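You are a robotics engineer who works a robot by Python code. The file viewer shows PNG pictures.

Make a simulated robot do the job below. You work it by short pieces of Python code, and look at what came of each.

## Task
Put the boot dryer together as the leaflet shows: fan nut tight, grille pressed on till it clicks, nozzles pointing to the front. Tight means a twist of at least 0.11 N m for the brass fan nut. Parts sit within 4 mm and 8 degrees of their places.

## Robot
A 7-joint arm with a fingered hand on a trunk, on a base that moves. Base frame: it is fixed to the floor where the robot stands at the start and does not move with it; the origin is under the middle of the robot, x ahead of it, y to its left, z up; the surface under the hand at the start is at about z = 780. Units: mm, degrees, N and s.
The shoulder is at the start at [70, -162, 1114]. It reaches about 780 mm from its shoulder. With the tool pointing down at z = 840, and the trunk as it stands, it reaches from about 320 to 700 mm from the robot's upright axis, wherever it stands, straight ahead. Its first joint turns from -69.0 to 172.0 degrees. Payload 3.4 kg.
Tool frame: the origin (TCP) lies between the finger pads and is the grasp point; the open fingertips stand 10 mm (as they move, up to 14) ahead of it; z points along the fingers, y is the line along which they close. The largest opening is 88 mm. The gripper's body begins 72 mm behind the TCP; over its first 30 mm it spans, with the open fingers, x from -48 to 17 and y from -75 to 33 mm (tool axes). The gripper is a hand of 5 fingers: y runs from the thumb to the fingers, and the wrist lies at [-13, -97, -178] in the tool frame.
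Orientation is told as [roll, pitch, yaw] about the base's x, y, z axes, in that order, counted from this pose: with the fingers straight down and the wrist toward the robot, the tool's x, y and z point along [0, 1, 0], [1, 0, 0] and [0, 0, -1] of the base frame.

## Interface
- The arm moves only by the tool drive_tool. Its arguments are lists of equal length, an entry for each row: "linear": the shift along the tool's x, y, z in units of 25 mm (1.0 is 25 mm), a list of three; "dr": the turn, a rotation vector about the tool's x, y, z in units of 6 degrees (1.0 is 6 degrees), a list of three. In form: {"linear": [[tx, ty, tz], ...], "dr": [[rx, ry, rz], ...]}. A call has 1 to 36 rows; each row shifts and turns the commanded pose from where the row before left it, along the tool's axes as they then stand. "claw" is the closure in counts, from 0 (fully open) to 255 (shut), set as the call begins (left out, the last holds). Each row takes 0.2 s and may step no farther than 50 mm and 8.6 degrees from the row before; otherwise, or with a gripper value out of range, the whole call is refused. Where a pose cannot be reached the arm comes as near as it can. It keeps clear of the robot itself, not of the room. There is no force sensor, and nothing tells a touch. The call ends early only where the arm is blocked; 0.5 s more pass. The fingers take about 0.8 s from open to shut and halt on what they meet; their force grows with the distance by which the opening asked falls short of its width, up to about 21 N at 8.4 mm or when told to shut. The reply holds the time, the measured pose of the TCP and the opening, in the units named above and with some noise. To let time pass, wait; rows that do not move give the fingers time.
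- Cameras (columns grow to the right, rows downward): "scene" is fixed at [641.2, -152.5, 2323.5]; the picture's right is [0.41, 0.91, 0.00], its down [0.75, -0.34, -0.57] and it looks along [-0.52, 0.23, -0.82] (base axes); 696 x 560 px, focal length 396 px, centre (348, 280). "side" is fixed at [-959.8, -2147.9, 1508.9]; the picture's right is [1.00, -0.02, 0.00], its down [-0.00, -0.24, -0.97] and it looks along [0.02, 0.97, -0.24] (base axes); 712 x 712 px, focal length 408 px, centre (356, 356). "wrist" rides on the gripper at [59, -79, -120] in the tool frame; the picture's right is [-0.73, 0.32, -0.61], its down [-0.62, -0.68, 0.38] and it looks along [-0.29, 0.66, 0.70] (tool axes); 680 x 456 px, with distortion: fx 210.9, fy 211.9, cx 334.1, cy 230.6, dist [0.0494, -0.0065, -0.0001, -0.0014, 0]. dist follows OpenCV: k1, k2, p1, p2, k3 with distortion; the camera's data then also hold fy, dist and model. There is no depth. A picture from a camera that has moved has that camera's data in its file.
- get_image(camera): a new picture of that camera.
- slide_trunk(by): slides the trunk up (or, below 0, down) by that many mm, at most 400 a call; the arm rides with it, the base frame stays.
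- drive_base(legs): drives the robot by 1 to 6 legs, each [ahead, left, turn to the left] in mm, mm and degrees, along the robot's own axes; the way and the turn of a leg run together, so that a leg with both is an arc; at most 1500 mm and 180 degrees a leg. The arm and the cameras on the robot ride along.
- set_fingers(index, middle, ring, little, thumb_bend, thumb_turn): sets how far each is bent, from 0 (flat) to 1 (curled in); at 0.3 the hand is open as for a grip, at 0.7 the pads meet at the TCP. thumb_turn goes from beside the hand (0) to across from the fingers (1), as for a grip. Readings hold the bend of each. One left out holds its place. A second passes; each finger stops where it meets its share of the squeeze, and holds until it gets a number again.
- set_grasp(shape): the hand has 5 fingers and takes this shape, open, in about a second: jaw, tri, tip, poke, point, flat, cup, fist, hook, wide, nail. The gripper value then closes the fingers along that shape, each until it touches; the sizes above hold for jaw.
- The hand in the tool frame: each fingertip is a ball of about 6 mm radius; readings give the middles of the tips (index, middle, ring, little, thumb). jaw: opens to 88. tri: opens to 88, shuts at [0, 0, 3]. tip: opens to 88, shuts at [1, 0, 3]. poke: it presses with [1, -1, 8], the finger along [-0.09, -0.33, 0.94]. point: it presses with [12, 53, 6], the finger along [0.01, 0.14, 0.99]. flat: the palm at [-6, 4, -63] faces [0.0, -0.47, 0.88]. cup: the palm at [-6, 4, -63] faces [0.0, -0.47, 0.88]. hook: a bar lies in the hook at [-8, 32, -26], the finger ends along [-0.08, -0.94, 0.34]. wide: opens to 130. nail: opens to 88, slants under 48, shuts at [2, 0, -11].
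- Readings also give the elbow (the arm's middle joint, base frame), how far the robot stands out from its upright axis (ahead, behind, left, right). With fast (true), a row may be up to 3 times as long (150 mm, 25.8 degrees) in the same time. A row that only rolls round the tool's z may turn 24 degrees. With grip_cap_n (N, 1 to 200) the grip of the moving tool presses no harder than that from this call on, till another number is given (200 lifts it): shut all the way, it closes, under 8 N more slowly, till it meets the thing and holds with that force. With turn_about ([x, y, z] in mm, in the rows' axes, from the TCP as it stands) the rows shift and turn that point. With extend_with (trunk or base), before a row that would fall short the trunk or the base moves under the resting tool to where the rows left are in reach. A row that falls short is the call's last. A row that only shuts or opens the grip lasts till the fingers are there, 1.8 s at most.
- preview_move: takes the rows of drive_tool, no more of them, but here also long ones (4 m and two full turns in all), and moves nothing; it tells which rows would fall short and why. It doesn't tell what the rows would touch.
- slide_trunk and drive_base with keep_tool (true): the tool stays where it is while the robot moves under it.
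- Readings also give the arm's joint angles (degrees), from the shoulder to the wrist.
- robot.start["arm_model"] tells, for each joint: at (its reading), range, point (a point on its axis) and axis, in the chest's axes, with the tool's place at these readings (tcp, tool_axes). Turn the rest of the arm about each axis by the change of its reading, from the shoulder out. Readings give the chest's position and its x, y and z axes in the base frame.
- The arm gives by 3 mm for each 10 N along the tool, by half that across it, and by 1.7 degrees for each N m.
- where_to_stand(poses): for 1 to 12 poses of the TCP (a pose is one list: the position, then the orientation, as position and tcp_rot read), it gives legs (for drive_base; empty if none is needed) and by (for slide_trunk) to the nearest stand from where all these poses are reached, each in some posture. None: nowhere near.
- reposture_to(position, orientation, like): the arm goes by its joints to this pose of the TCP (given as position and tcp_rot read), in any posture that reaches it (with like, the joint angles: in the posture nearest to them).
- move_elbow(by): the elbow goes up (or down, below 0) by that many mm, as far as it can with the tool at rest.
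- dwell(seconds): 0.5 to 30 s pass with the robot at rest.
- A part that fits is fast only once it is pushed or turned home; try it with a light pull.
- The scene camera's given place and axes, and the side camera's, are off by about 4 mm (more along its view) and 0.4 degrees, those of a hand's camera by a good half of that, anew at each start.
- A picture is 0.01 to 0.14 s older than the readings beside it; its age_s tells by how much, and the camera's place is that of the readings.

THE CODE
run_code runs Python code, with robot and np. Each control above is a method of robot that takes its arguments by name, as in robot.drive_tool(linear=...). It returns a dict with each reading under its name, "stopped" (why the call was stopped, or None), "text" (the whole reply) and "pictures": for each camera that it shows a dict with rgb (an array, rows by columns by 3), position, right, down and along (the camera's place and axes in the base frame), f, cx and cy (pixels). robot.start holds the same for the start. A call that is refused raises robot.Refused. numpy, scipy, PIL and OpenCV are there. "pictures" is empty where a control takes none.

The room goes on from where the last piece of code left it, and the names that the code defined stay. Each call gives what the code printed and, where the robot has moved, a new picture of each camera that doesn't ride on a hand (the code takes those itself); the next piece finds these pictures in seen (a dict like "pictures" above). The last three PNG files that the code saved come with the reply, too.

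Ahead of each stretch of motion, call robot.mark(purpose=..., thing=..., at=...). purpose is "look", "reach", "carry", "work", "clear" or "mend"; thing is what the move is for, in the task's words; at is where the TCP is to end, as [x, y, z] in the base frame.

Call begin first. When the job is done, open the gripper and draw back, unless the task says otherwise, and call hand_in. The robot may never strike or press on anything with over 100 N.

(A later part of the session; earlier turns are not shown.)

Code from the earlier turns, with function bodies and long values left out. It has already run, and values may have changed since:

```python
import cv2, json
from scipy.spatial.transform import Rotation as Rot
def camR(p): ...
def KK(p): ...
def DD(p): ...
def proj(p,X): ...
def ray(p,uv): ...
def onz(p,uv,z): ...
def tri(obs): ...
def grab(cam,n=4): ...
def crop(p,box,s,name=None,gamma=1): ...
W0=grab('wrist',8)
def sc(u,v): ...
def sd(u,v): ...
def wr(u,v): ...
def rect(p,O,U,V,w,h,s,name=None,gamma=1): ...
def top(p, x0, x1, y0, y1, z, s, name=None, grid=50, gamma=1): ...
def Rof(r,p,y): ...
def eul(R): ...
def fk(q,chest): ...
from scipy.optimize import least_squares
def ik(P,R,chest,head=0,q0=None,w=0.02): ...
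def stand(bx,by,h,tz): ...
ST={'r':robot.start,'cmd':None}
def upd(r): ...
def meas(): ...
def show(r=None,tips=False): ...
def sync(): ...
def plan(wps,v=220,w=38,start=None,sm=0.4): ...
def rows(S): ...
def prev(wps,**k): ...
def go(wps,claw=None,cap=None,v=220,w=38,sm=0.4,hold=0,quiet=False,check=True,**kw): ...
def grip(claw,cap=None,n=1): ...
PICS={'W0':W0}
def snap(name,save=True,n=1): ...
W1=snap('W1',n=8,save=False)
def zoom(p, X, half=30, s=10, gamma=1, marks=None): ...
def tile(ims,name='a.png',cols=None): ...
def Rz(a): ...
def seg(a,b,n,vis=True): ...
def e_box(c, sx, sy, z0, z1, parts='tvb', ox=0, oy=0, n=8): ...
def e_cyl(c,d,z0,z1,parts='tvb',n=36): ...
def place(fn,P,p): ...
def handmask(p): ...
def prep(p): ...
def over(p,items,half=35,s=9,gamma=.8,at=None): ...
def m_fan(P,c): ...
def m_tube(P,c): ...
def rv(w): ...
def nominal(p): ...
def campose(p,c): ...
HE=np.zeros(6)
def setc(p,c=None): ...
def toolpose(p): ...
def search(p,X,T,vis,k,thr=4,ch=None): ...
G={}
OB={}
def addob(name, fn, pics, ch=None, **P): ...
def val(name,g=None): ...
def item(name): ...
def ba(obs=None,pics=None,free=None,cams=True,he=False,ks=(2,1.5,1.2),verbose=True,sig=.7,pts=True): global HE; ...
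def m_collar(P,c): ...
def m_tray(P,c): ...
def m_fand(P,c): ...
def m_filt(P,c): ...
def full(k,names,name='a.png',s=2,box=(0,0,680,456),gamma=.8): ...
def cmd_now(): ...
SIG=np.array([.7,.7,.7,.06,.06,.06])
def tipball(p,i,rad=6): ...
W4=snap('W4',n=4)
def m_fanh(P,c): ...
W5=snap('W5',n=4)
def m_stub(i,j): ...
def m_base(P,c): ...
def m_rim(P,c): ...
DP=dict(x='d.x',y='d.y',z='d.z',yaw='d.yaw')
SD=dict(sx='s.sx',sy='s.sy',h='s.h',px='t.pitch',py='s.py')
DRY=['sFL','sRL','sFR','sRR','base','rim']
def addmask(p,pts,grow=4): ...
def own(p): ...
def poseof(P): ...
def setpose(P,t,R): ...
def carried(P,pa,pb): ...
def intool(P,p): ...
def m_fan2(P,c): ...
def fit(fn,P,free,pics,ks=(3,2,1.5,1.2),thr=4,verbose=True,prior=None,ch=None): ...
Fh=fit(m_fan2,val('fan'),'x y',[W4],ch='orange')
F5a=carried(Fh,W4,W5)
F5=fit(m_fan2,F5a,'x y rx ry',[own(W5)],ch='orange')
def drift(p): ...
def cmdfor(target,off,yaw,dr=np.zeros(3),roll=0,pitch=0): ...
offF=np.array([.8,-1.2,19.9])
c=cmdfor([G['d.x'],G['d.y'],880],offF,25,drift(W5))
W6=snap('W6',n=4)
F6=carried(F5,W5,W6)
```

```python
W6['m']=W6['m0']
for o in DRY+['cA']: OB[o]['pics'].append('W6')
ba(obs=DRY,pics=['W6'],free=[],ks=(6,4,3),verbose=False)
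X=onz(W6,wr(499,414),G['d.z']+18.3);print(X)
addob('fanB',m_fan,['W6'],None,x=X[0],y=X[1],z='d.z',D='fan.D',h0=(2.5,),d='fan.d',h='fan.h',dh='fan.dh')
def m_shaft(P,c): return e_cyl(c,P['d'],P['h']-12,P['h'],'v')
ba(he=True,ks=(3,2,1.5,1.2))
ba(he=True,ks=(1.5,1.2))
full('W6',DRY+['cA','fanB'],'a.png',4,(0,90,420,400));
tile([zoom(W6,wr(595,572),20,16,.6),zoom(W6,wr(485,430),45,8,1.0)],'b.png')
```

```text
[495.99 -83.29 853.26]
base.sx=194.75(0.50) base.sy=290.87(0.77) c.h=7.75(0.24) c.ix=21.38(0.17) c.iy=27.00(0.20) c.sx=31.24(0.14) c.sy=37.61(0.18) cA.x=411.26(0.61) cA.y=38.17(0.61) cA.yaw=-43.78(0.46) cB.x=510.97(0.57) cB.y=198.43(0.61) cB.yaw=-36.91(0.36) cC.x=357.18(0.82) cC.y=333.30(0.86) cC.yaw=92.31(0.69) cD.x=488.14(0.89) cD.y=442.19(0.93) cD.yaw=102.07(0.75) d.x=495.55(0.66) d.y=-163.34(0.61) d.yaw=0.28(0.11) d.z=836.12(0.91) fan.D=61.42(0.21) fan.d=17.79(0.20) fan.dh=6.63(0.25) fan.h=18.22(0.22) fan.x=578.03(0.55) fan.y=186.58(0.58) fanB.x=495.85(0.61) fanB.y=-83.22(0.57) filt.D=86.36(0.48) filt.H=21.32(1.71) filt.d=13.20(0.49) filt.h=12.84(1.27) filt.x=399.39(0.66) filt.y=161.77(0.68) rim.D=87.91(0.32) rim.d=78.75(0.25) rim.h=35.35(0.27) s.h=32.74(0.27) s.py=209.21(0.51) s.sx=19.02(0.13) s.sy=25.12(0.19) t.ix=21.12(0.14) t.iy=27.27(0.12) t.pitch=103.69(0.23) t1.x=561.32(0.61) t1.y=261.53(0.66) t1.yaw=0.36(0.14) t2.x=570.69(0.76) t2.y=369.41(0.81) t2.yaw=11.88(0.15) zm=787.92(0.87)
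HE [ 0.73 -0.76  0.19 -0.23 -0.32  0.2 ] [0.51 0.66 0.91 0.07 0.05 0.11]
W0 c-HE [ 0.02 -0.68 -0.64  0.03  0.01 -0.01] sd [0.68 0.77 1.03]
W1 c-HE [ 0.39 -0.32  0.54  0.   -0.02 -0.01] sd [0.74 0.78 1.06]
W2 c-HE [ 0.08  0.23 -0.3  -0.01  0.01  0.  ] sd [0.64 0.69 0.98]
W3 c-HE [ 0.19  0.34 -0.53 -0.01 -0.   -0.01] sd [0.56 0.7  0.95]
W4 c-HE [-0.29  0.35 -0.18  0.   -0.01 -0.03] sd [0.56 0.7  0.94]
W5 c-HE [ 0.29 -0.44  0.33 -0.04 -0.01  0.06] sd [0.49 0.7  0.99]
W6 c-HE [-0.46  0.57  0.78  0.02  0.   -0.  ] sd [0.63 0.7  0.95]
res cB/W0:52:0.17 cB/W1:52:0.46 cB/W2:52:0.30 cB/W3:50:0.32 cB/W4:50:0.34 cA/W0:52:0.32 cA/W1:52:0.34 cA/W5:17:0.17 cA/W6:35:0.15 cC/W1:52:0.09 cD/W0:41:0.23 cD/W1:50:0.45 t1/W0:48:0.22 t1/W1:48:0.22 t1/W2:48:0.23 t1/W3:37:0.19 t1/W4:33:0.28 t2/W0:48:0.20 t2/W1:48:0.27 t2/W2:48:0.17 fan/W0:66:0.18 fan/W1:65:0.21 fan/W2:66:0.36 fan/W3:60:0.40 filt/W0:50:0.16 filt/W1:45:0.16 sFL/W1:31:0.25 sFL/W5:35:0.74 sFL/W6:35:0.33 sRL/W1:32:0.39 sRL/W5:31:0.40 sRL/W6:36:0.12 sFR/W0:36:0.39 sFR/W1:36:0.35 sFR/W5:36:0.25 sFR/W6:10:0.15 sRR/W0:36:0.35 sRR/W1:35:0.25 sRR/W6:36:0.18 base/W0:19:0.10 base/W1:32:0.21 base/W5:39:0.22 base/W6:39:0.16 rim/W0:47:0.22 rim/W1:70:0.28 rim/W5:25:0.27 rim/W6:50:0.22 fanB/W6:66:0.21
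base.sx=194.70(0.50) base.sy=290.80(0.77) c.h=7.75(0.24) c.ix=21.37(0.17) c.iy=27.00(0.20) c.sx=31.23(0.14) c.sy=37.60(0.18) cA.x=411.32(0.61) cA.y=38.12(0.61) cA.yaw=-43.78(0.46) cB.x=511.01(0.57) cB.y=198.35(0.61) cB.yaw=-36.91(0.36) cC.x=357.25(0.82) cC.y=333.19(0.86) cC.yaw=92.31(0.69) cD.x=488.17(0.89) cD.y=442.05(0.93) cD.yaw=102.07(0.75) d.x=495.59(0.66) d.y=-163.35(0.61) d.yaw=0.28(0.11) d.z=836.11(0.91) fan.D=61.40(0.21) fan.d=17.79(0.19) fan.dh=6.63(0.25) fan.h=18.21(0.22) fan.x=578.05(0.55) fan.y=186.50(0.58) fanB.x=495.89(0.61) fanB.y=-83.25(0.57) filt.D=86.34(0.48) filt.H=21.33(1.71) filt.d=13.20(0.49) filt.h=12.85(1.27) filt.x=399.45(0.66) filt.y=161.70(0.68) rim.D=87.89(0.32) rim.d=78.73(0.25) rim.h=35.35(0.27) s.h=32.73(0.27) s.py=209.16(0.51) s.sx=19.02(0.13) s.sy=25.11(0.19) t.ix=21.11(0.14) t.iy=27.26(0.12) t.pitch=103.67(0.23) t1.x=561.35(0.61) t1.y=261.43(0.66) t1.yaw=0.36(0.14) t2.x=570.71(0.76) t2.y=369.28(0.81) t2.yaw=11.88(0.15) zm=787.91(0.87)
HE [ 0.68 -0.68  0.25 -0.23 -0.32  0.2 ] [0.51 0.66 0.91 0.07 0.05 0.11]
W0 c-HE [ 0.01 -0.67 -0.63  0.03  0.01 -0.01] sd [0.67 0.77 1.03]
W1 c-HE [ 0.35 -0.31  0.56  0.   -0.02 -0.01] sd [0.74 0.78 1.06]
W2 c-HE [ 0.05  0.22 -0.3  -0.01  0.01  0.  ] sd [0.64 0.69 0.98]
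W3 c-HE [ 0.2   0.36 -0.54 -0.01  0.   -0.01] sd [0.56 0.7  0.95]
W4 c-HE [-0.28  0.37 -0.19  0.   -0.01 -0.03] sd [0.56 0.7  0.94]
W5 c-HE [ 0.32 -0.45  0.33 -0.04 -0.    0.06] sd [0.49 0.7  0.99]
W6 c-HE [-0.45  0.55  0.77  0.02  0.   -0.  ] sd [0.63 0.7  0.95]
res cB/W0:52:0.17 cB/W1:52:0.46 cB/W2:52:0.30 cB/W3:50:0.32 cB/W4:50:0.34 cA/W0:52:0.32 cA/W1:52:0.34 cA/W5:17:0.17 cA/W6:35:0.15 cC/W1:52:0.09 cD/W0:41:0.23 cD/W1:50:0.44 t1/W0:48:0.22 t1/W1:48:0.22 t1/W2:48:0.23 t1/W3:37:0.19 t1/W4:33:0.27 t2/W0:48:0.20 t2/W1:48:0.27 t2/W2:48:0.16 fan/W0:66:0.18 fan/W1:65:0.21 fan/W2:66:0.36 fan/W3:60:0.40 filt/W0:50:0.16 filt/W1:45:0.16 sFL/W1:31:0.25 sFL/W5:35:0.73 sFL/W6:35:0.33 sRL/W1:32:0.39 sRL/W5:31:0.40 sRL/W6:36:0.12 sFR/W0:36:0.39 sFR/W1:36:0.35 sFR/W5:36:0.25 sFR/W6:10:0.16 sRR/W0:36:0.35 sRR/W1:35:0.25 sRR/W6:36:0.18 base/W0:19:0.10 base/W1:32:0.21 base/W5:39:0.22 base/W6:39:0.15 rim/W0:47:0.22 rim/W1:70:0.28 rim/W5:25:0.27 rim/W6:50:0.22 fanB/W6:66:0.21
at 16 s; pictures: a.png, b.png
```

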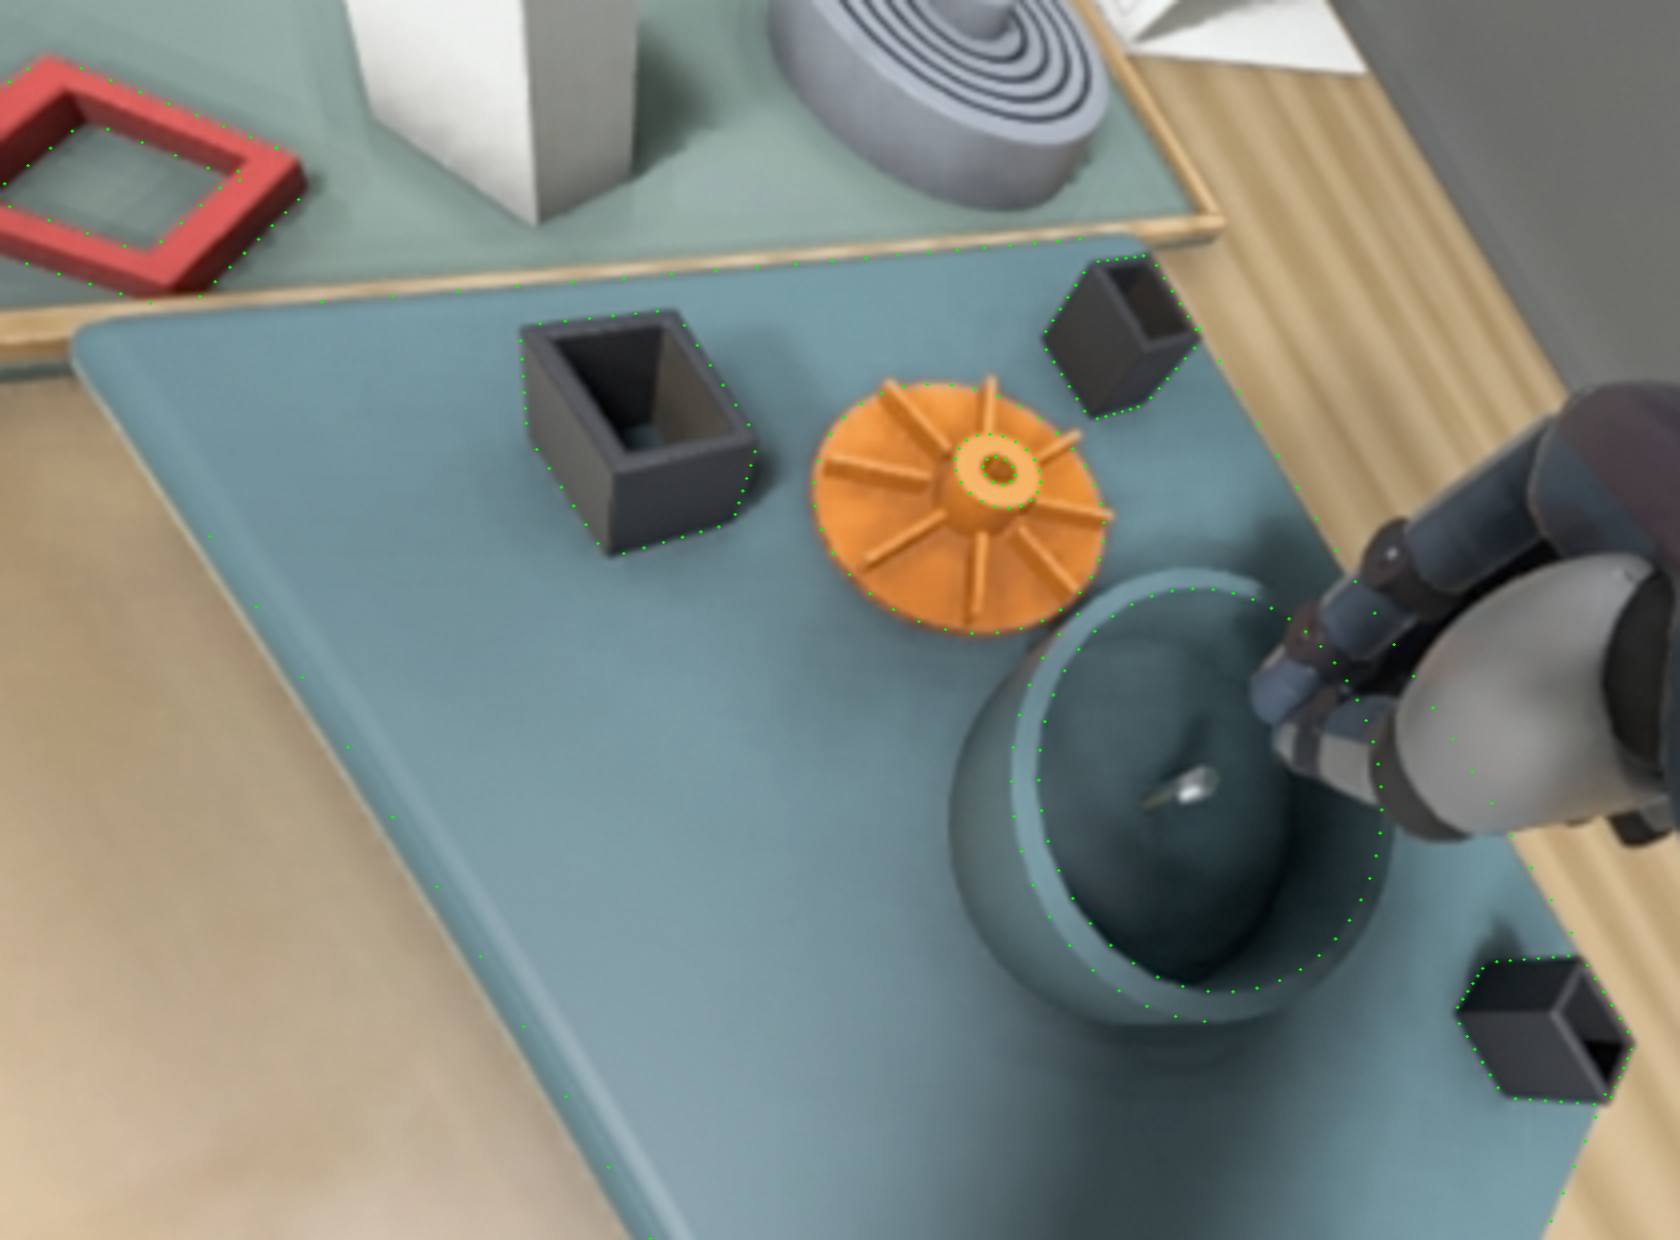

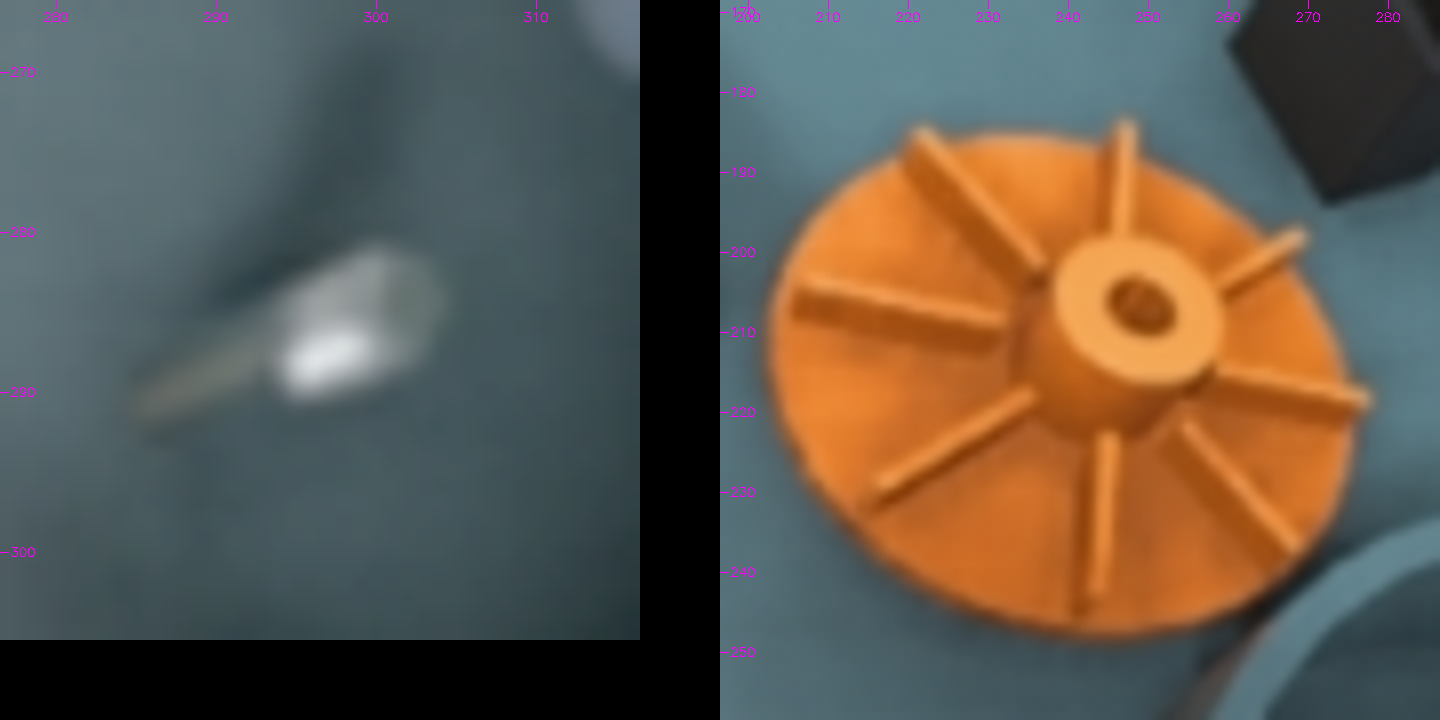

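```python
def cost():
    tot=0;n=0
    for o in OB:
        for k in OB[o]['pics']:
            p=PICS[k];X,T,v=place(*item(o),p);q,nn,ok,w=search(p,X,T,v,1.2,4,OB[o]['ch'])
            r=((proj(p,X)-q)*nn).sum(1)[ok];tot+=(w[ok]*np.log1p((r/.45)**2)).sum();n+=ok.sum()
    return tot,n,sum((((p['c']-HE)/SIG)**2).sum() for p in PICS.values())
print(cost())
for p in PICS.values(): p['cx']=333.6;p['cy']=230.1
ba(he=True,ks=(2,1.5,1.2,1.2),verbose=False);print(cost(),HE,val('fanB'),val('rim'))
F=val('fanB');c=np.array([F['x'],F['y']])
for uv in[(221.5,185),(247.3,184),(269.3,198),(277.5,218.5),(268.5,237),(243.7,243),(216,229.3),(206,203.5)]:
    print([(z,round(float(np.linalg.norm(onz(W6,uv,G['d.z']+z)[:2]-c)),1),round(float(np.degrees(np.arctan2(*(onz(W6,uv,G['d.z']+z)[:2]-c)[::-1]))))) for z in(7,8,9)])
for z in(836,840,845,850,855,860,862,864,866):print(z,proj(W6,[G['d.x'],G['d.y'],z]))
print(drift(W6))
```

```text
(np.float64(523.0109139707474), np.int64(2077), np.float64(10.204505008274559))
(np.float64(510.24544266122734), np.int64(2073), np.float64(10.857874661223729)) [ 1.04 -0.22  0.67 -0.24 -0.27  0.15] {'x': np.float64(496.13403046597773), 'y': np.float64(-83.53666146521877), 'z': np.float64(836.0280665434046), 'D': np.float64(61.37251216820204), 'h0': 2.5, 'd': np.float64(17.786942183781953), 'h': np.float64(18.210906421645348), 'dh': np.float64(6.637807435837421)} {'x': np.float64(495.87761566065313), 'y': np.float64(-163.46118530370853), 'z': np.float64(836.0280665434046), 'yaw': np.float64(0.26272400648351274), 'D': np.float64(87.79573647618655), 'd': np.float64(78.64088753627452), 'h': np.float64(35.244754127825495)}
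[(7, 30.6, 99), (8, 30.2, 100), (9, 29.8, 102)]
[(7, 31.7, 56), (8, 30.9, 56), (9, 30.2, 57)]
[(7, 31.9, 12), (8, 31.1, 12), (9, 30.3, 11)]
[(7, 30.9, -31), (8, 30.4, -32), (9, 30.0, -33)]
[(7, 29.7, -76), (8, 29.7, -77), (9, 29.7, -78)]
[(7, 29.0, -122), (8, 29.4, -123), (9, 29.8, -123)]
[(7, 29.2, -169), (8, 29.6, -169), (9, 30.0, -168)]
[(7, 30.0, 145), (8, 30.1, 146), (9, 30.2, 147)]
836 [287.45 290.45]
840 [289.5  289.59]
845 [292.15 288.49]
850 [294.89 287.34]
855 [297.73 286.15]
860 [300.68 284.92]
862 [301.89 284.42]
864 [303.12 283.91]
866 [304.37 283.38]
[ 0.14  0.28  0.45 -0.05 -0.24 -0.25]
at 16 s; pictures: none, as the robot has not moved
```

```python
def snap(name,save=True,n=4):
    p=grab('wrist',n);p['r']=ST['r'];p['cmd']=ST['cmd'].copy();p['cx']=333.6;p['cy']=230.1;PICS[name]=p;setc(p)
    if save: crop(p,(0,0,680,456),2,'w.png',.85)
    return p
def locate(k,obs,ks=(4,2.5,1.5,1.2)):
    for o in obs:
        if k not in OB[o]['pics']: OB[o]['pics'].append(k)
    ba(obs=obs,pics=[k],free=[],ks=ks)
    p=PICS[k];t,R=toolpose(p);print('tool',t,eul(R),'drift',drift(p))
robot.mark(purpose='mend',thing='fan',at=[496,-84,852])
go([(496,-86,897,0,0,12),(496,-84,875,0,0,12),(496,-84,852.2,0,0,12,50)],claw=165,v=150)
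print(ST['r']['fingertips'])
W7=snap('W7');locate('W7',DRY)
tile([over(W7,[item('fanB')],50,8,.7),zoom(W7,[496,-84,845],50,8,.7,[tipball(W7,i) for i in(0,1,4)])])
```

```text
t 18.3 pos [494.9, -82.8, 856.4] rot [0.2, 0.1, 12.1] open 32.6 stop None q [101.4, 64.6, -121.7, 121.8, 47.3, -47.3, 64.5] chest [24.4, 125.4, 1114.0]
  cmd [496.  -84.  852.2   0.    0.   12. ] meas-cmd [-1.1  1.2  4.2  0.2  0.1  0.1]
[[8.1, 22.1, 3.4], [-7.6, 21.0, 3.6], [-20.8, -5.9, -46.1], [-31.5, -6.9, -52.1], [0.5, -22.6, 2.5]]

W7 c-HE [-1.51  0.81 -0.02  0.01 -0.02 -0.01] sd [0.13 0.08 0.16]
res sFL/W7:27:0.29 sRL/W7:20:0.49 sRR/W7:15:0.32 base/W7:7:0.95 rim/W7:38:0.26
tool [496.16 -83.84 856.15] [ 0.04  0.03 12.04] drift [0.16 0.16 3.95 0.04 0.03 0.04]
at 18 s; pictures: scene, side, w.png, a.png
```

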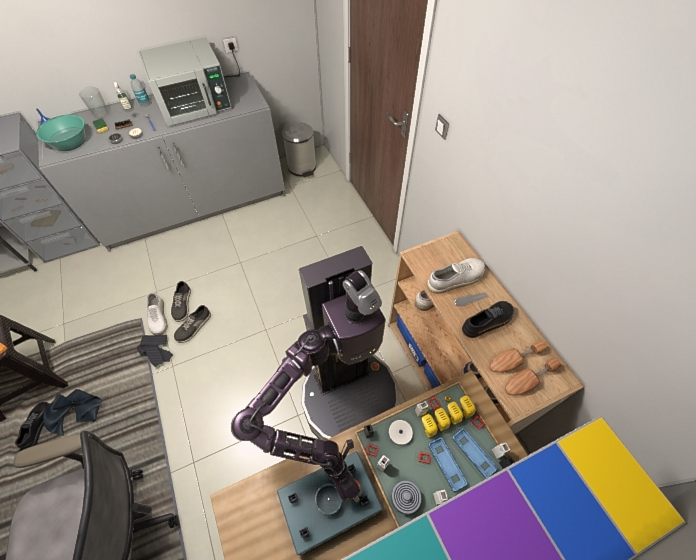

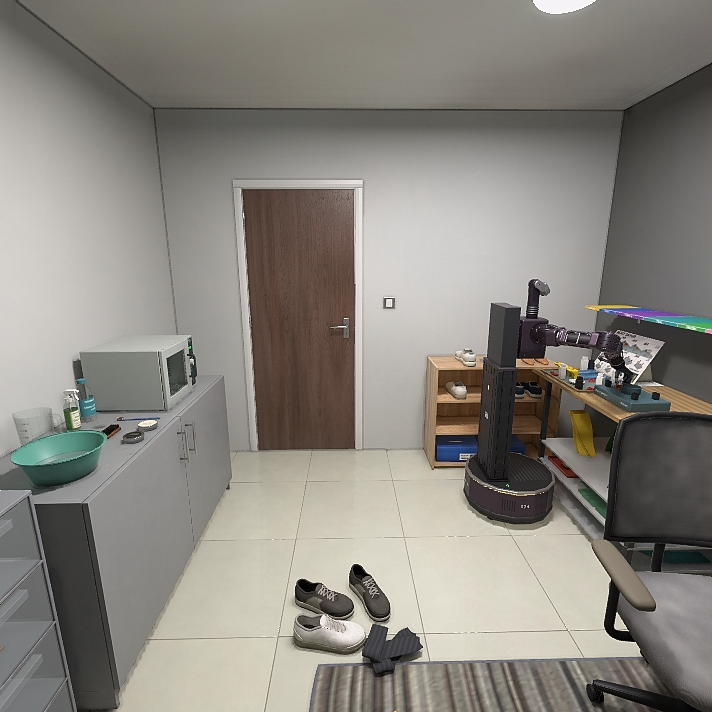

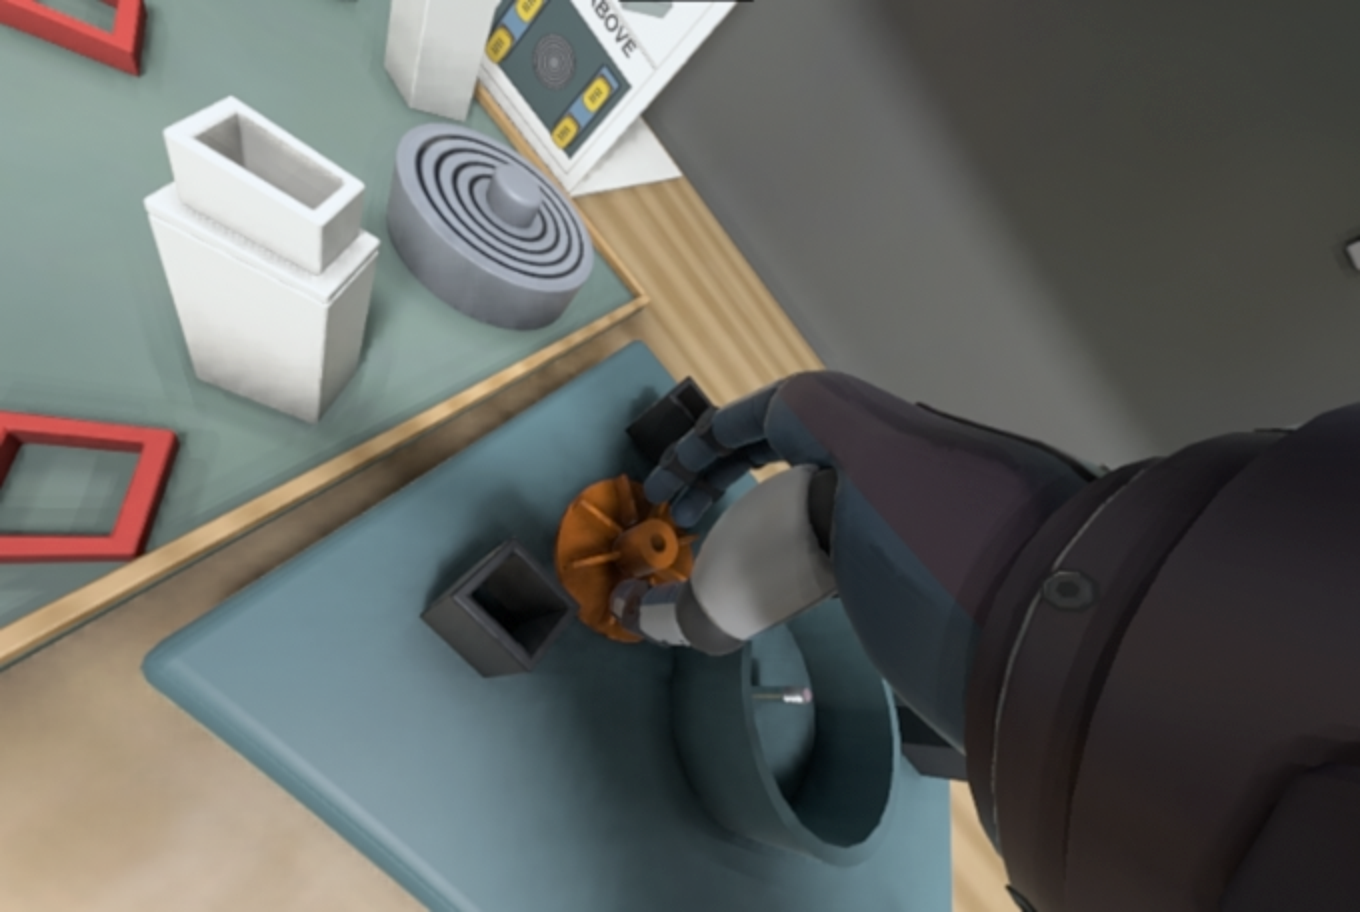

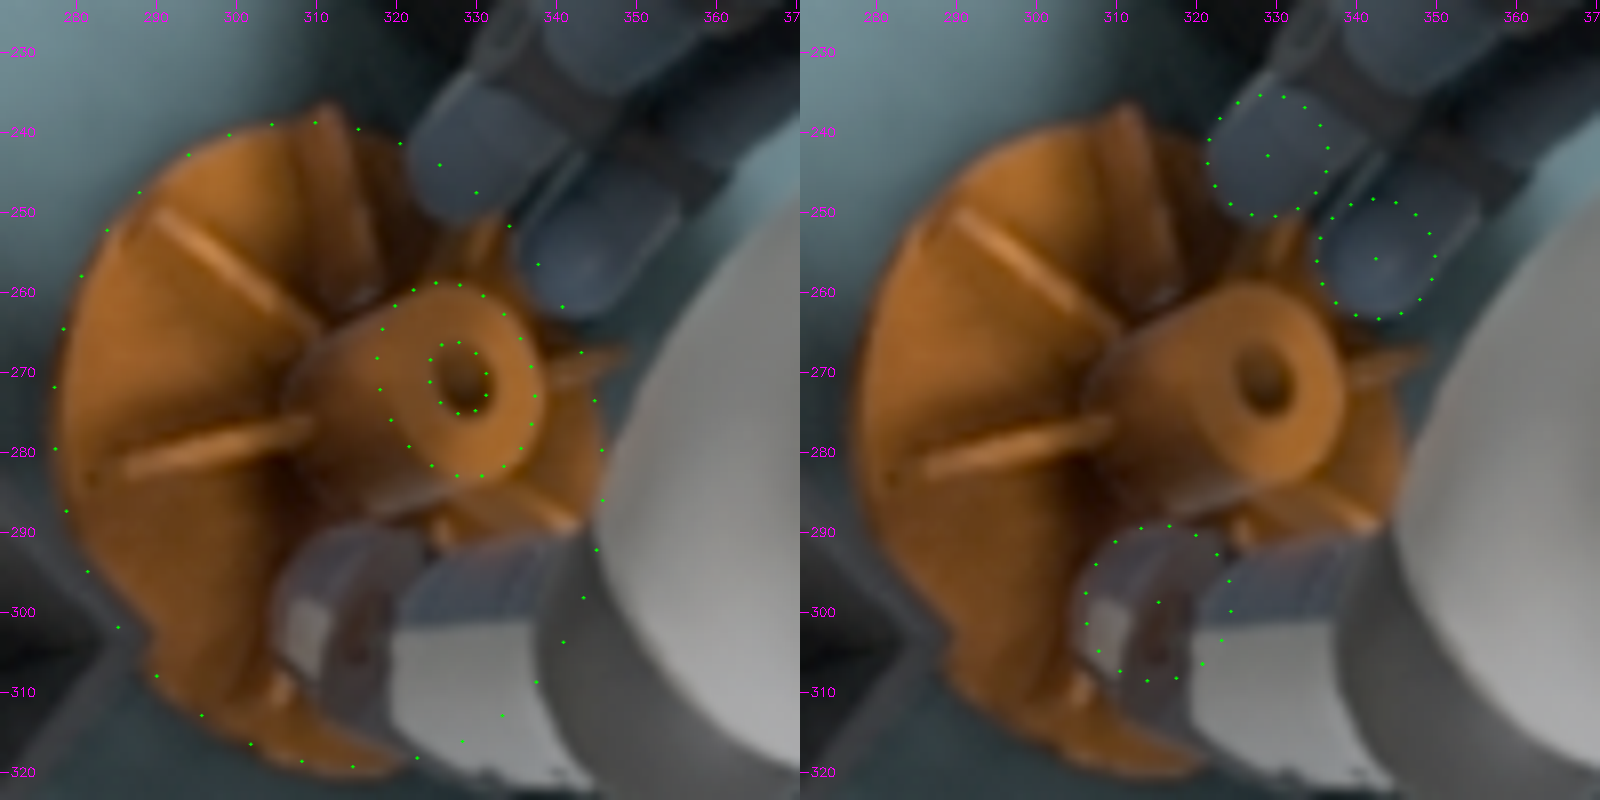

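```python
def m_blades(P,c):
    o=[]
    for k in range(8):
        a=np.radians(45*k);u=np.array([np.cos(a),np.sin(a),0]);o.append(seg(u*7+[0,0,P['hb']],u*33+[0,0,P['hb']],6))
    return o
FB={**val('fanB'),'yaw':11.8,'hb':9}
t,R=toolpose(W7)
print([t+R@np.array(x) for x in W7['r']['fingertips']])
tile([over(W7,[(m_blades,FB)],45,10,.6),zoom(W7,(315,300),22,20,.6)],'a.png')
d=grab('side',8);s=grab('scene',8)
tile([zoom(d,[496,-84,860],22,16,.6),zoom(s,[480,-70,860],22,16,.6)],'b.png')
print(robot.preview_move(linear=[[0,0,0]],dr=[[0,0,0]])['text'])
```

```text
[array([516.08, -71.3 , 852.74]), array([518.28, -86.89, 852.53]), array([ 494.76, -105.44,  902.24]), array([ 496.02, -116.12,  908.23]), array([473.95, -88.06, 853.66])]
every row is in reach
fingertips at the last pose, as now bent (base frame): [[515.0, -72.0, 850.0], [518.0, -87.0, 850.0], [494.0, -106.0, 899.0], [495.0, -116.0, 905.0], [473.0, -89.0, 851.0]]
at 18 s; pictures: scene, side, a.png, b.png
```

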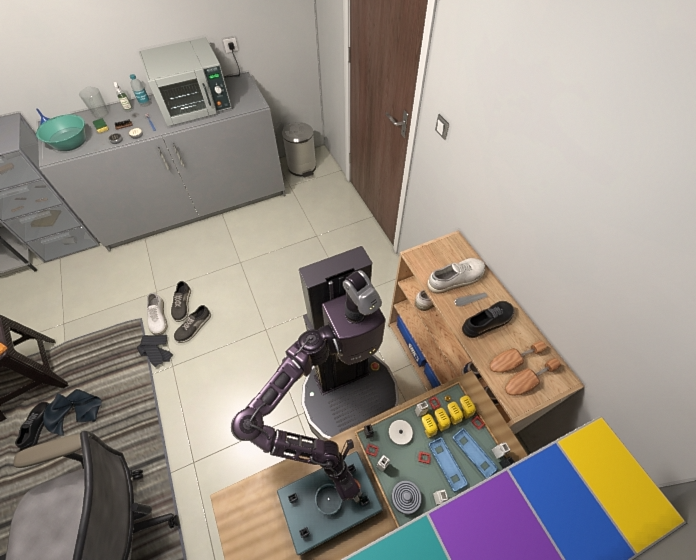

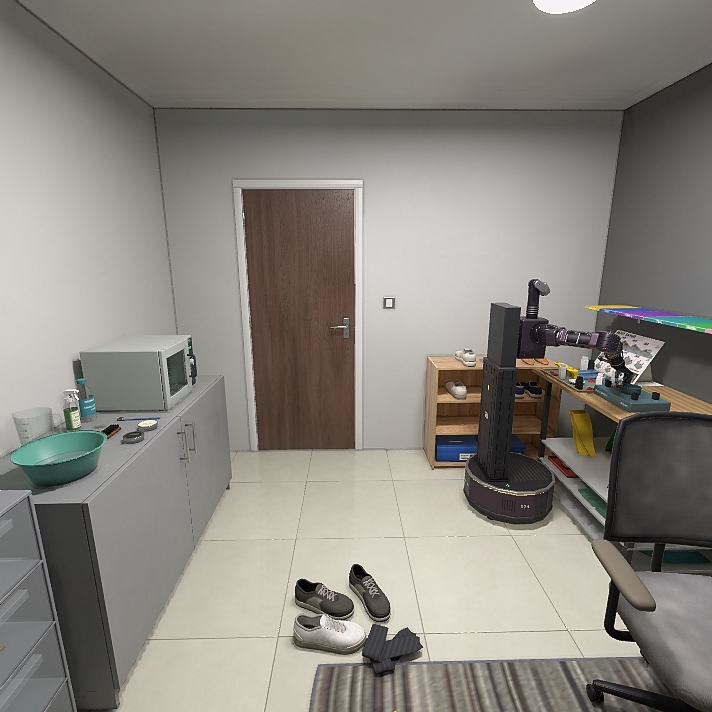

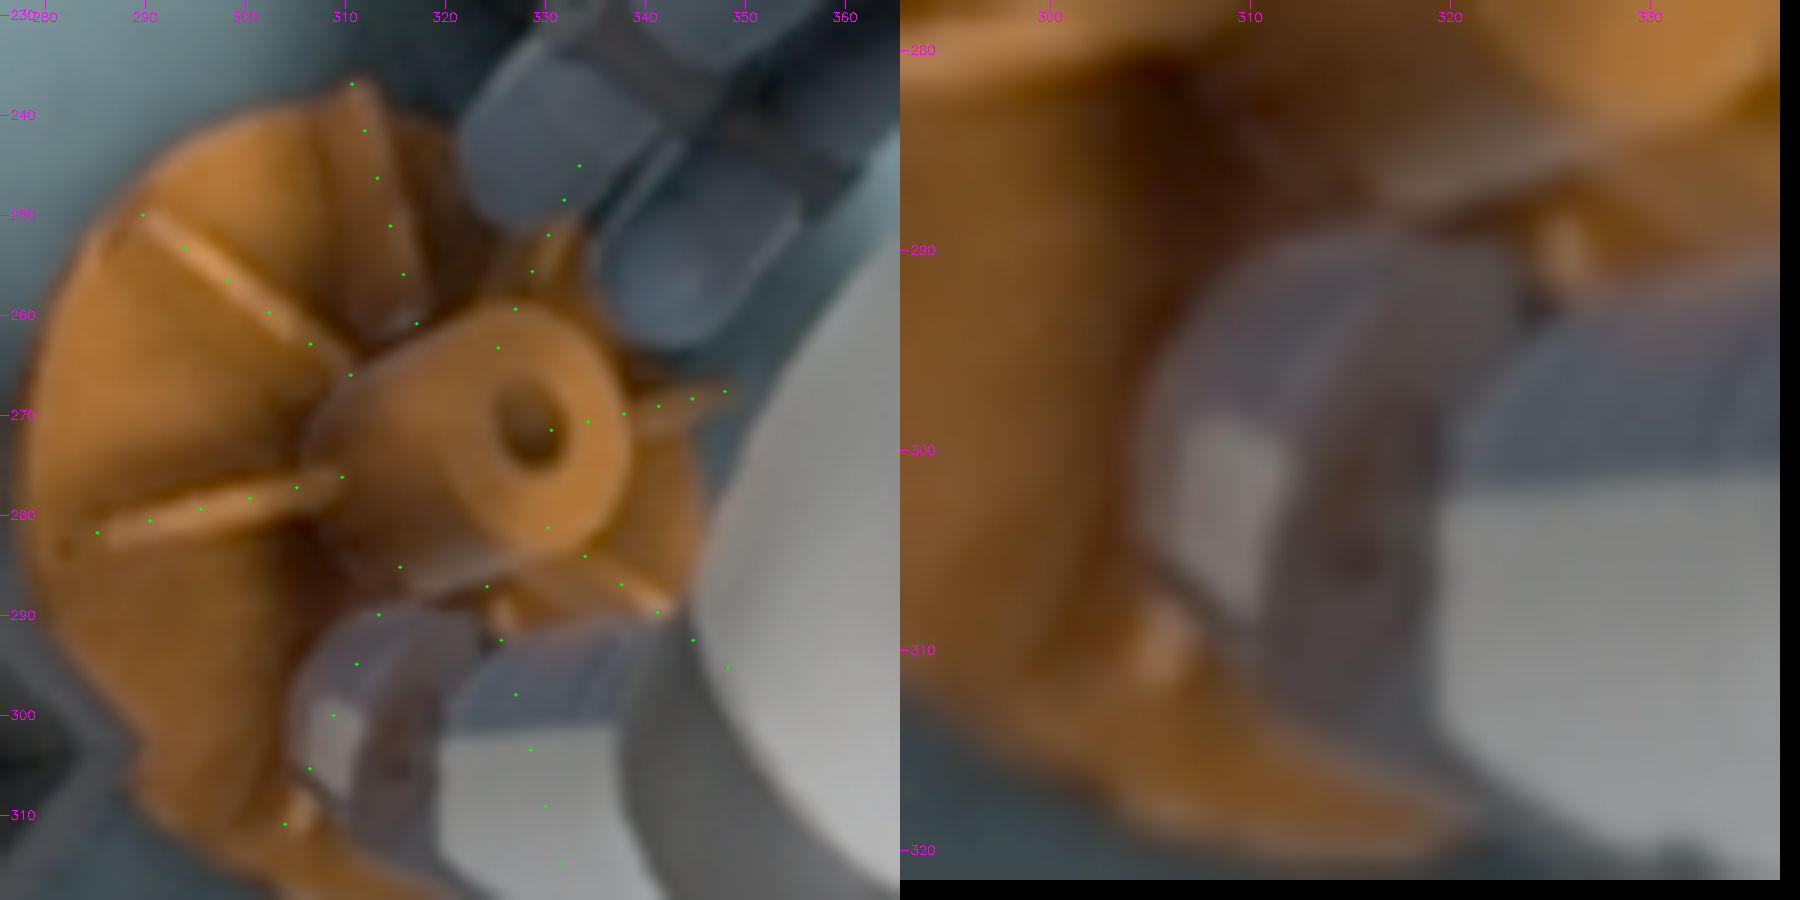

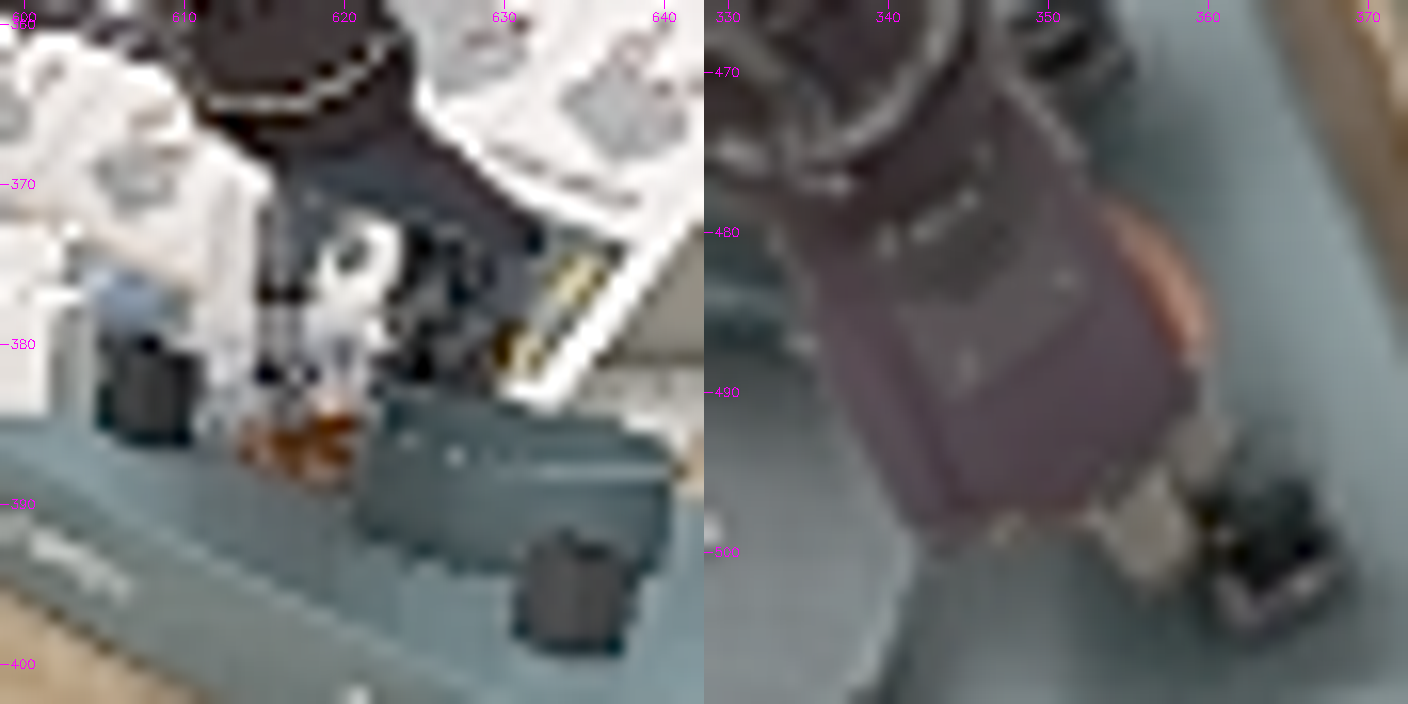

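```python
robot.mark(purpose='mend',thing='fan',at=[496,-84,852])
go([(496,-84,866,0,0,12),(496,-84,890,0,0,-10.5)],v=120)
r=upd(robot.set_grasp(shape='tip'));show(tips=True)
go([(496,-84,888,0,0,-10.5,5),(496,-84,868,0,0,-10.5,80)],claw=170)
print(ST['r']['fingertips'])
W8=snap('W8');locate('W8',DRY)
F8=fit(m_fan2,FB,'x y',[W8],ch='orange')
F8=fit(m_blades,F8,'yaw',[W8],ks=(1.5,1.2))
tile([over(W8,[(m_fan2,F8),(m_blades,F8)],50,8,.7),zoom(W8,[496,-84,845],50,8,.7,[tipball(W8,i) for i in(0,4)])])
```

```text
t 19.8 pos [495.5, -84.1, 890.6] rot [0.3, -0.1, -10.4] open 32.2 stop None q [103.5, 60.8, -117.1, 126.6, 47.3, -68.1, 88.3] chest [26.0, 124.9, 1115.8]
  cmd [496.  -84.  890.    0.    0.  -10.5] meas-cmd [-0.5 -0.1  0.6  0.3 -0.1  0.1]
t 20.7 pos [495.5, -83.9, 890.3] rot [0.1, -0.1, -10.3] open 77.9 stop None q [103.4, 60.8, -117.2, 126.6, 47.2, -68.1, 88.2] chest [25.9, 124.8, 1115.8]
  cmd [496.  -84.  890.    0.    0.  -10.5] meas-cmd [-0.5  0.1  0.3  0.1 -0.1  0.2]
  tips [[-0.2, 48.8, 1.6], [-6.6, -2.9, -36.7], [-20.8, -5.9, -46.1], [-31.5, -6.9, -52.1], [-0.7, -49.6, 2.5]] bend [0.31, 0.91, 0.95, 0.97, 0.33, 0.98]
t 23.4 pos [494.6, -83.7, 869.9] rot [0.1, -0.1, -10.3] open 29.1 stop None q [100.0, 60.3, -117.8, 125.8, 43.3, -66.9, 90.2] chest [25.9, 124.7, 1115.8]
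  cmd [496.  -84.  868.    0.    0.  -10.5] meas-cmd [-1.4  0.3  1.9  0.1 -0.1  0.2]
[[-0.1, 20.6, 2.4], [-8.0, -2.7, -40.5], [-20.8, -5.9, -46.1], [-31.5, -6.9, -52.1], [0.2, -21.2, 2.6]]

W8 c-HE [-0.61  0.73 -0.06 -0.01 -0.01  0.03] sd [0.14 0.1  0.18]
res sFL/W8:32:0.71 sRL/W8:33:0.21 sFR/W8:36:0.25 base/W8:15:1.02 rim/W8:26:0.28
tool [495.26 -84.84 870.15] [  0.08  -0.08 -10.41] drift [-0.74 -0.84  2.15  0.08 -0.08  0.09]
x=496.11(0.13) y=-83.86(0.12) | n 70 res 0.35
yaw=13.28(0.83) | n 27 res 0.53
at 23 s; pictures: scene, side, w.png, a.png
```

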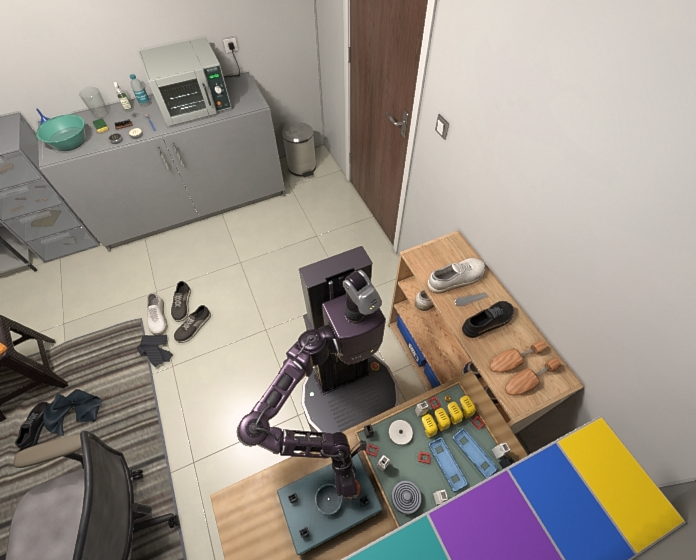

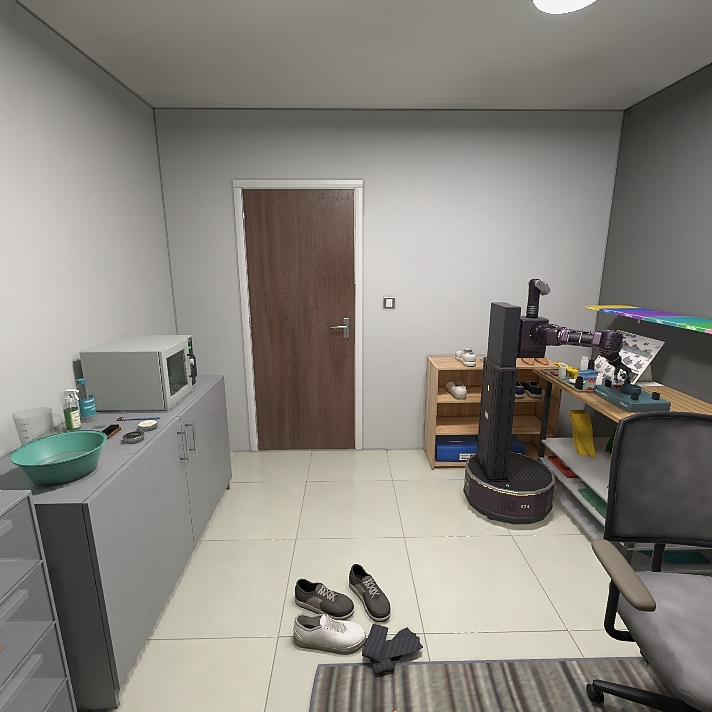

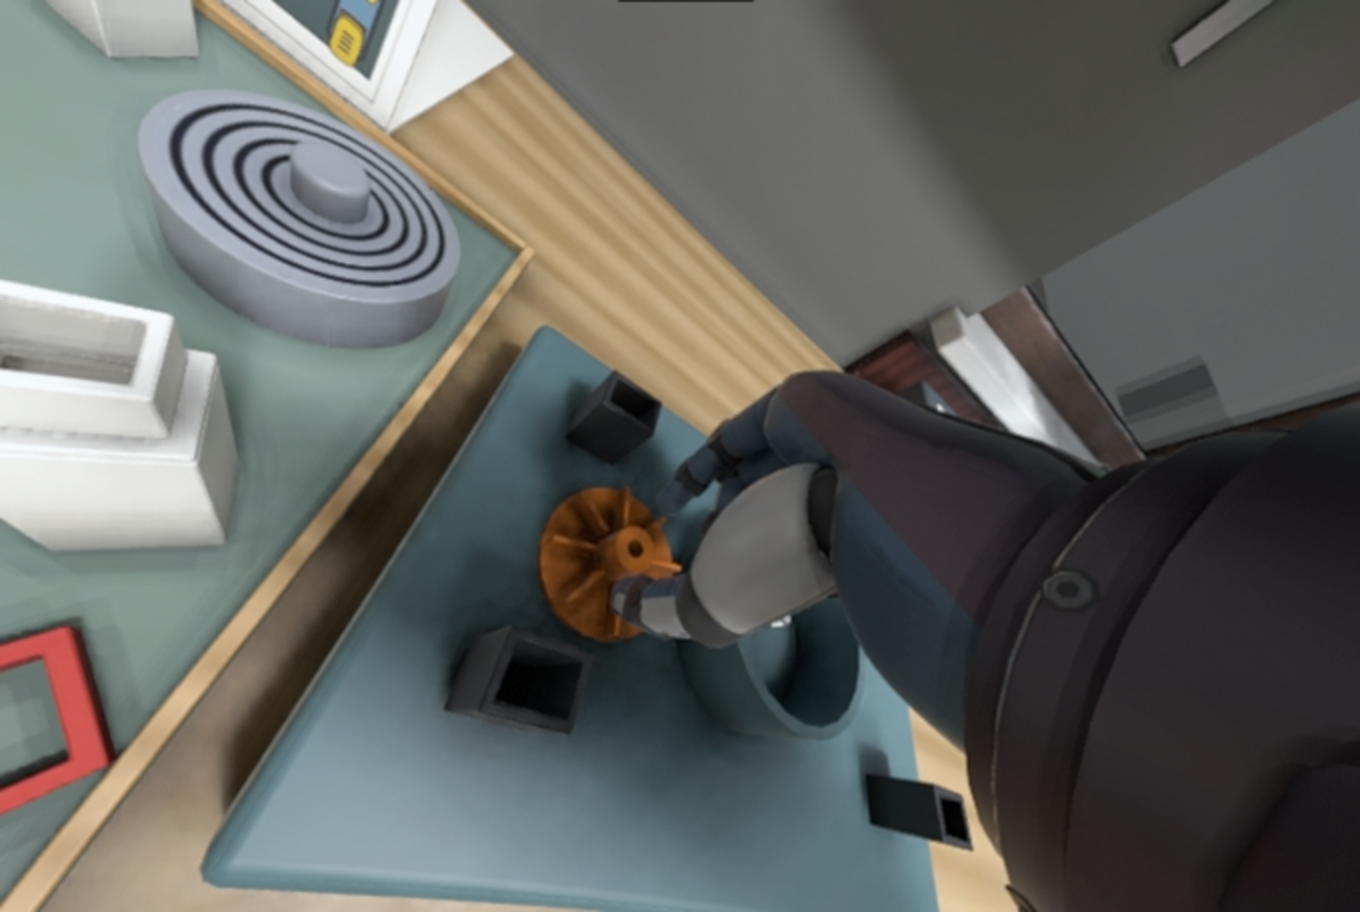

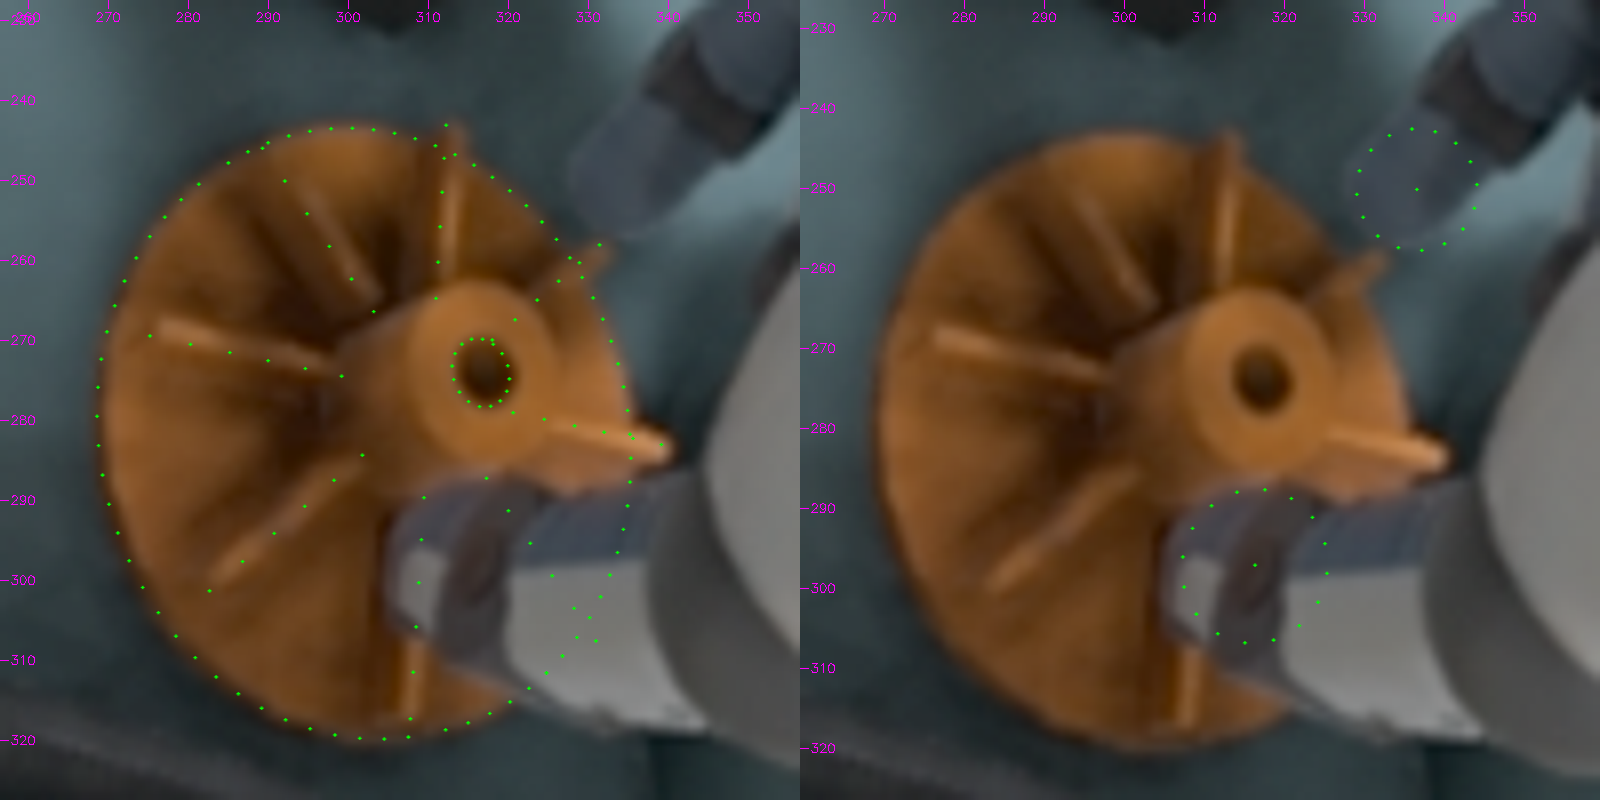

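```python
go([(496.8,-83.3,849.8,0,0,-10)],v=40)
print(ST['r']['fingertips'])
W9=snap('W9',save=False);locate('W9',DRY)
F9=fit(m_fan2,F8,'x y',[W9],ch='orange');print(intool(F9,W9)[0])
tile([over(W9,[(m_fan2,F9),(m_blades,F9)],50,8,.7),zoom(W9,[496,-84,845],50,8,.7,[tipball(W9,i) for i in(0,4)])])
```

```text
t 25.0 pos [496.5, -83.4, 850.7] rot [0.1, -0.1, -10.3] open 29.1 stop None q [96.8, 59.5, -118.1, 124.5, 40.0, -65.7, 91.9] chest [25.9, 124.8, 1115.8]
  cmd [496.8 -83.3 849.8   0.    0.  -10. ] meas-cmd [-0.3 -0.1  0.9  0.1 -0.1 -0.3]
[[-0.1, 20.6, 2.4], [-8.0, -2.7, -40.5], [-20.8, -5.9, -46.1], [-31.5, -6.9, -52.1], [0.2, -21.2, 2.6]]

W9 c-HE [-0.65  0.23 -0.14  0.01 -0.03 -0.02] sd [0.14 0.11 0.18]
res sFL/W9:31:0.88 sRL/W9:31:0.22 sFR/W9:22:0.27 base/W9:5:0.80 rim/W9:22:0.36
tool [495.99 -84.33 851.52] [  0.05  -0.08 -10.34] drift [-0.81 -1.03  1.72  0.05 -0.08 -0.34]
x=495.75(0.11) y=-83.75(0.09) | n 59 res 0.28
[ 0.52 -0.37 15.49]
at 25 s; pictures: scene, side, a.png
```

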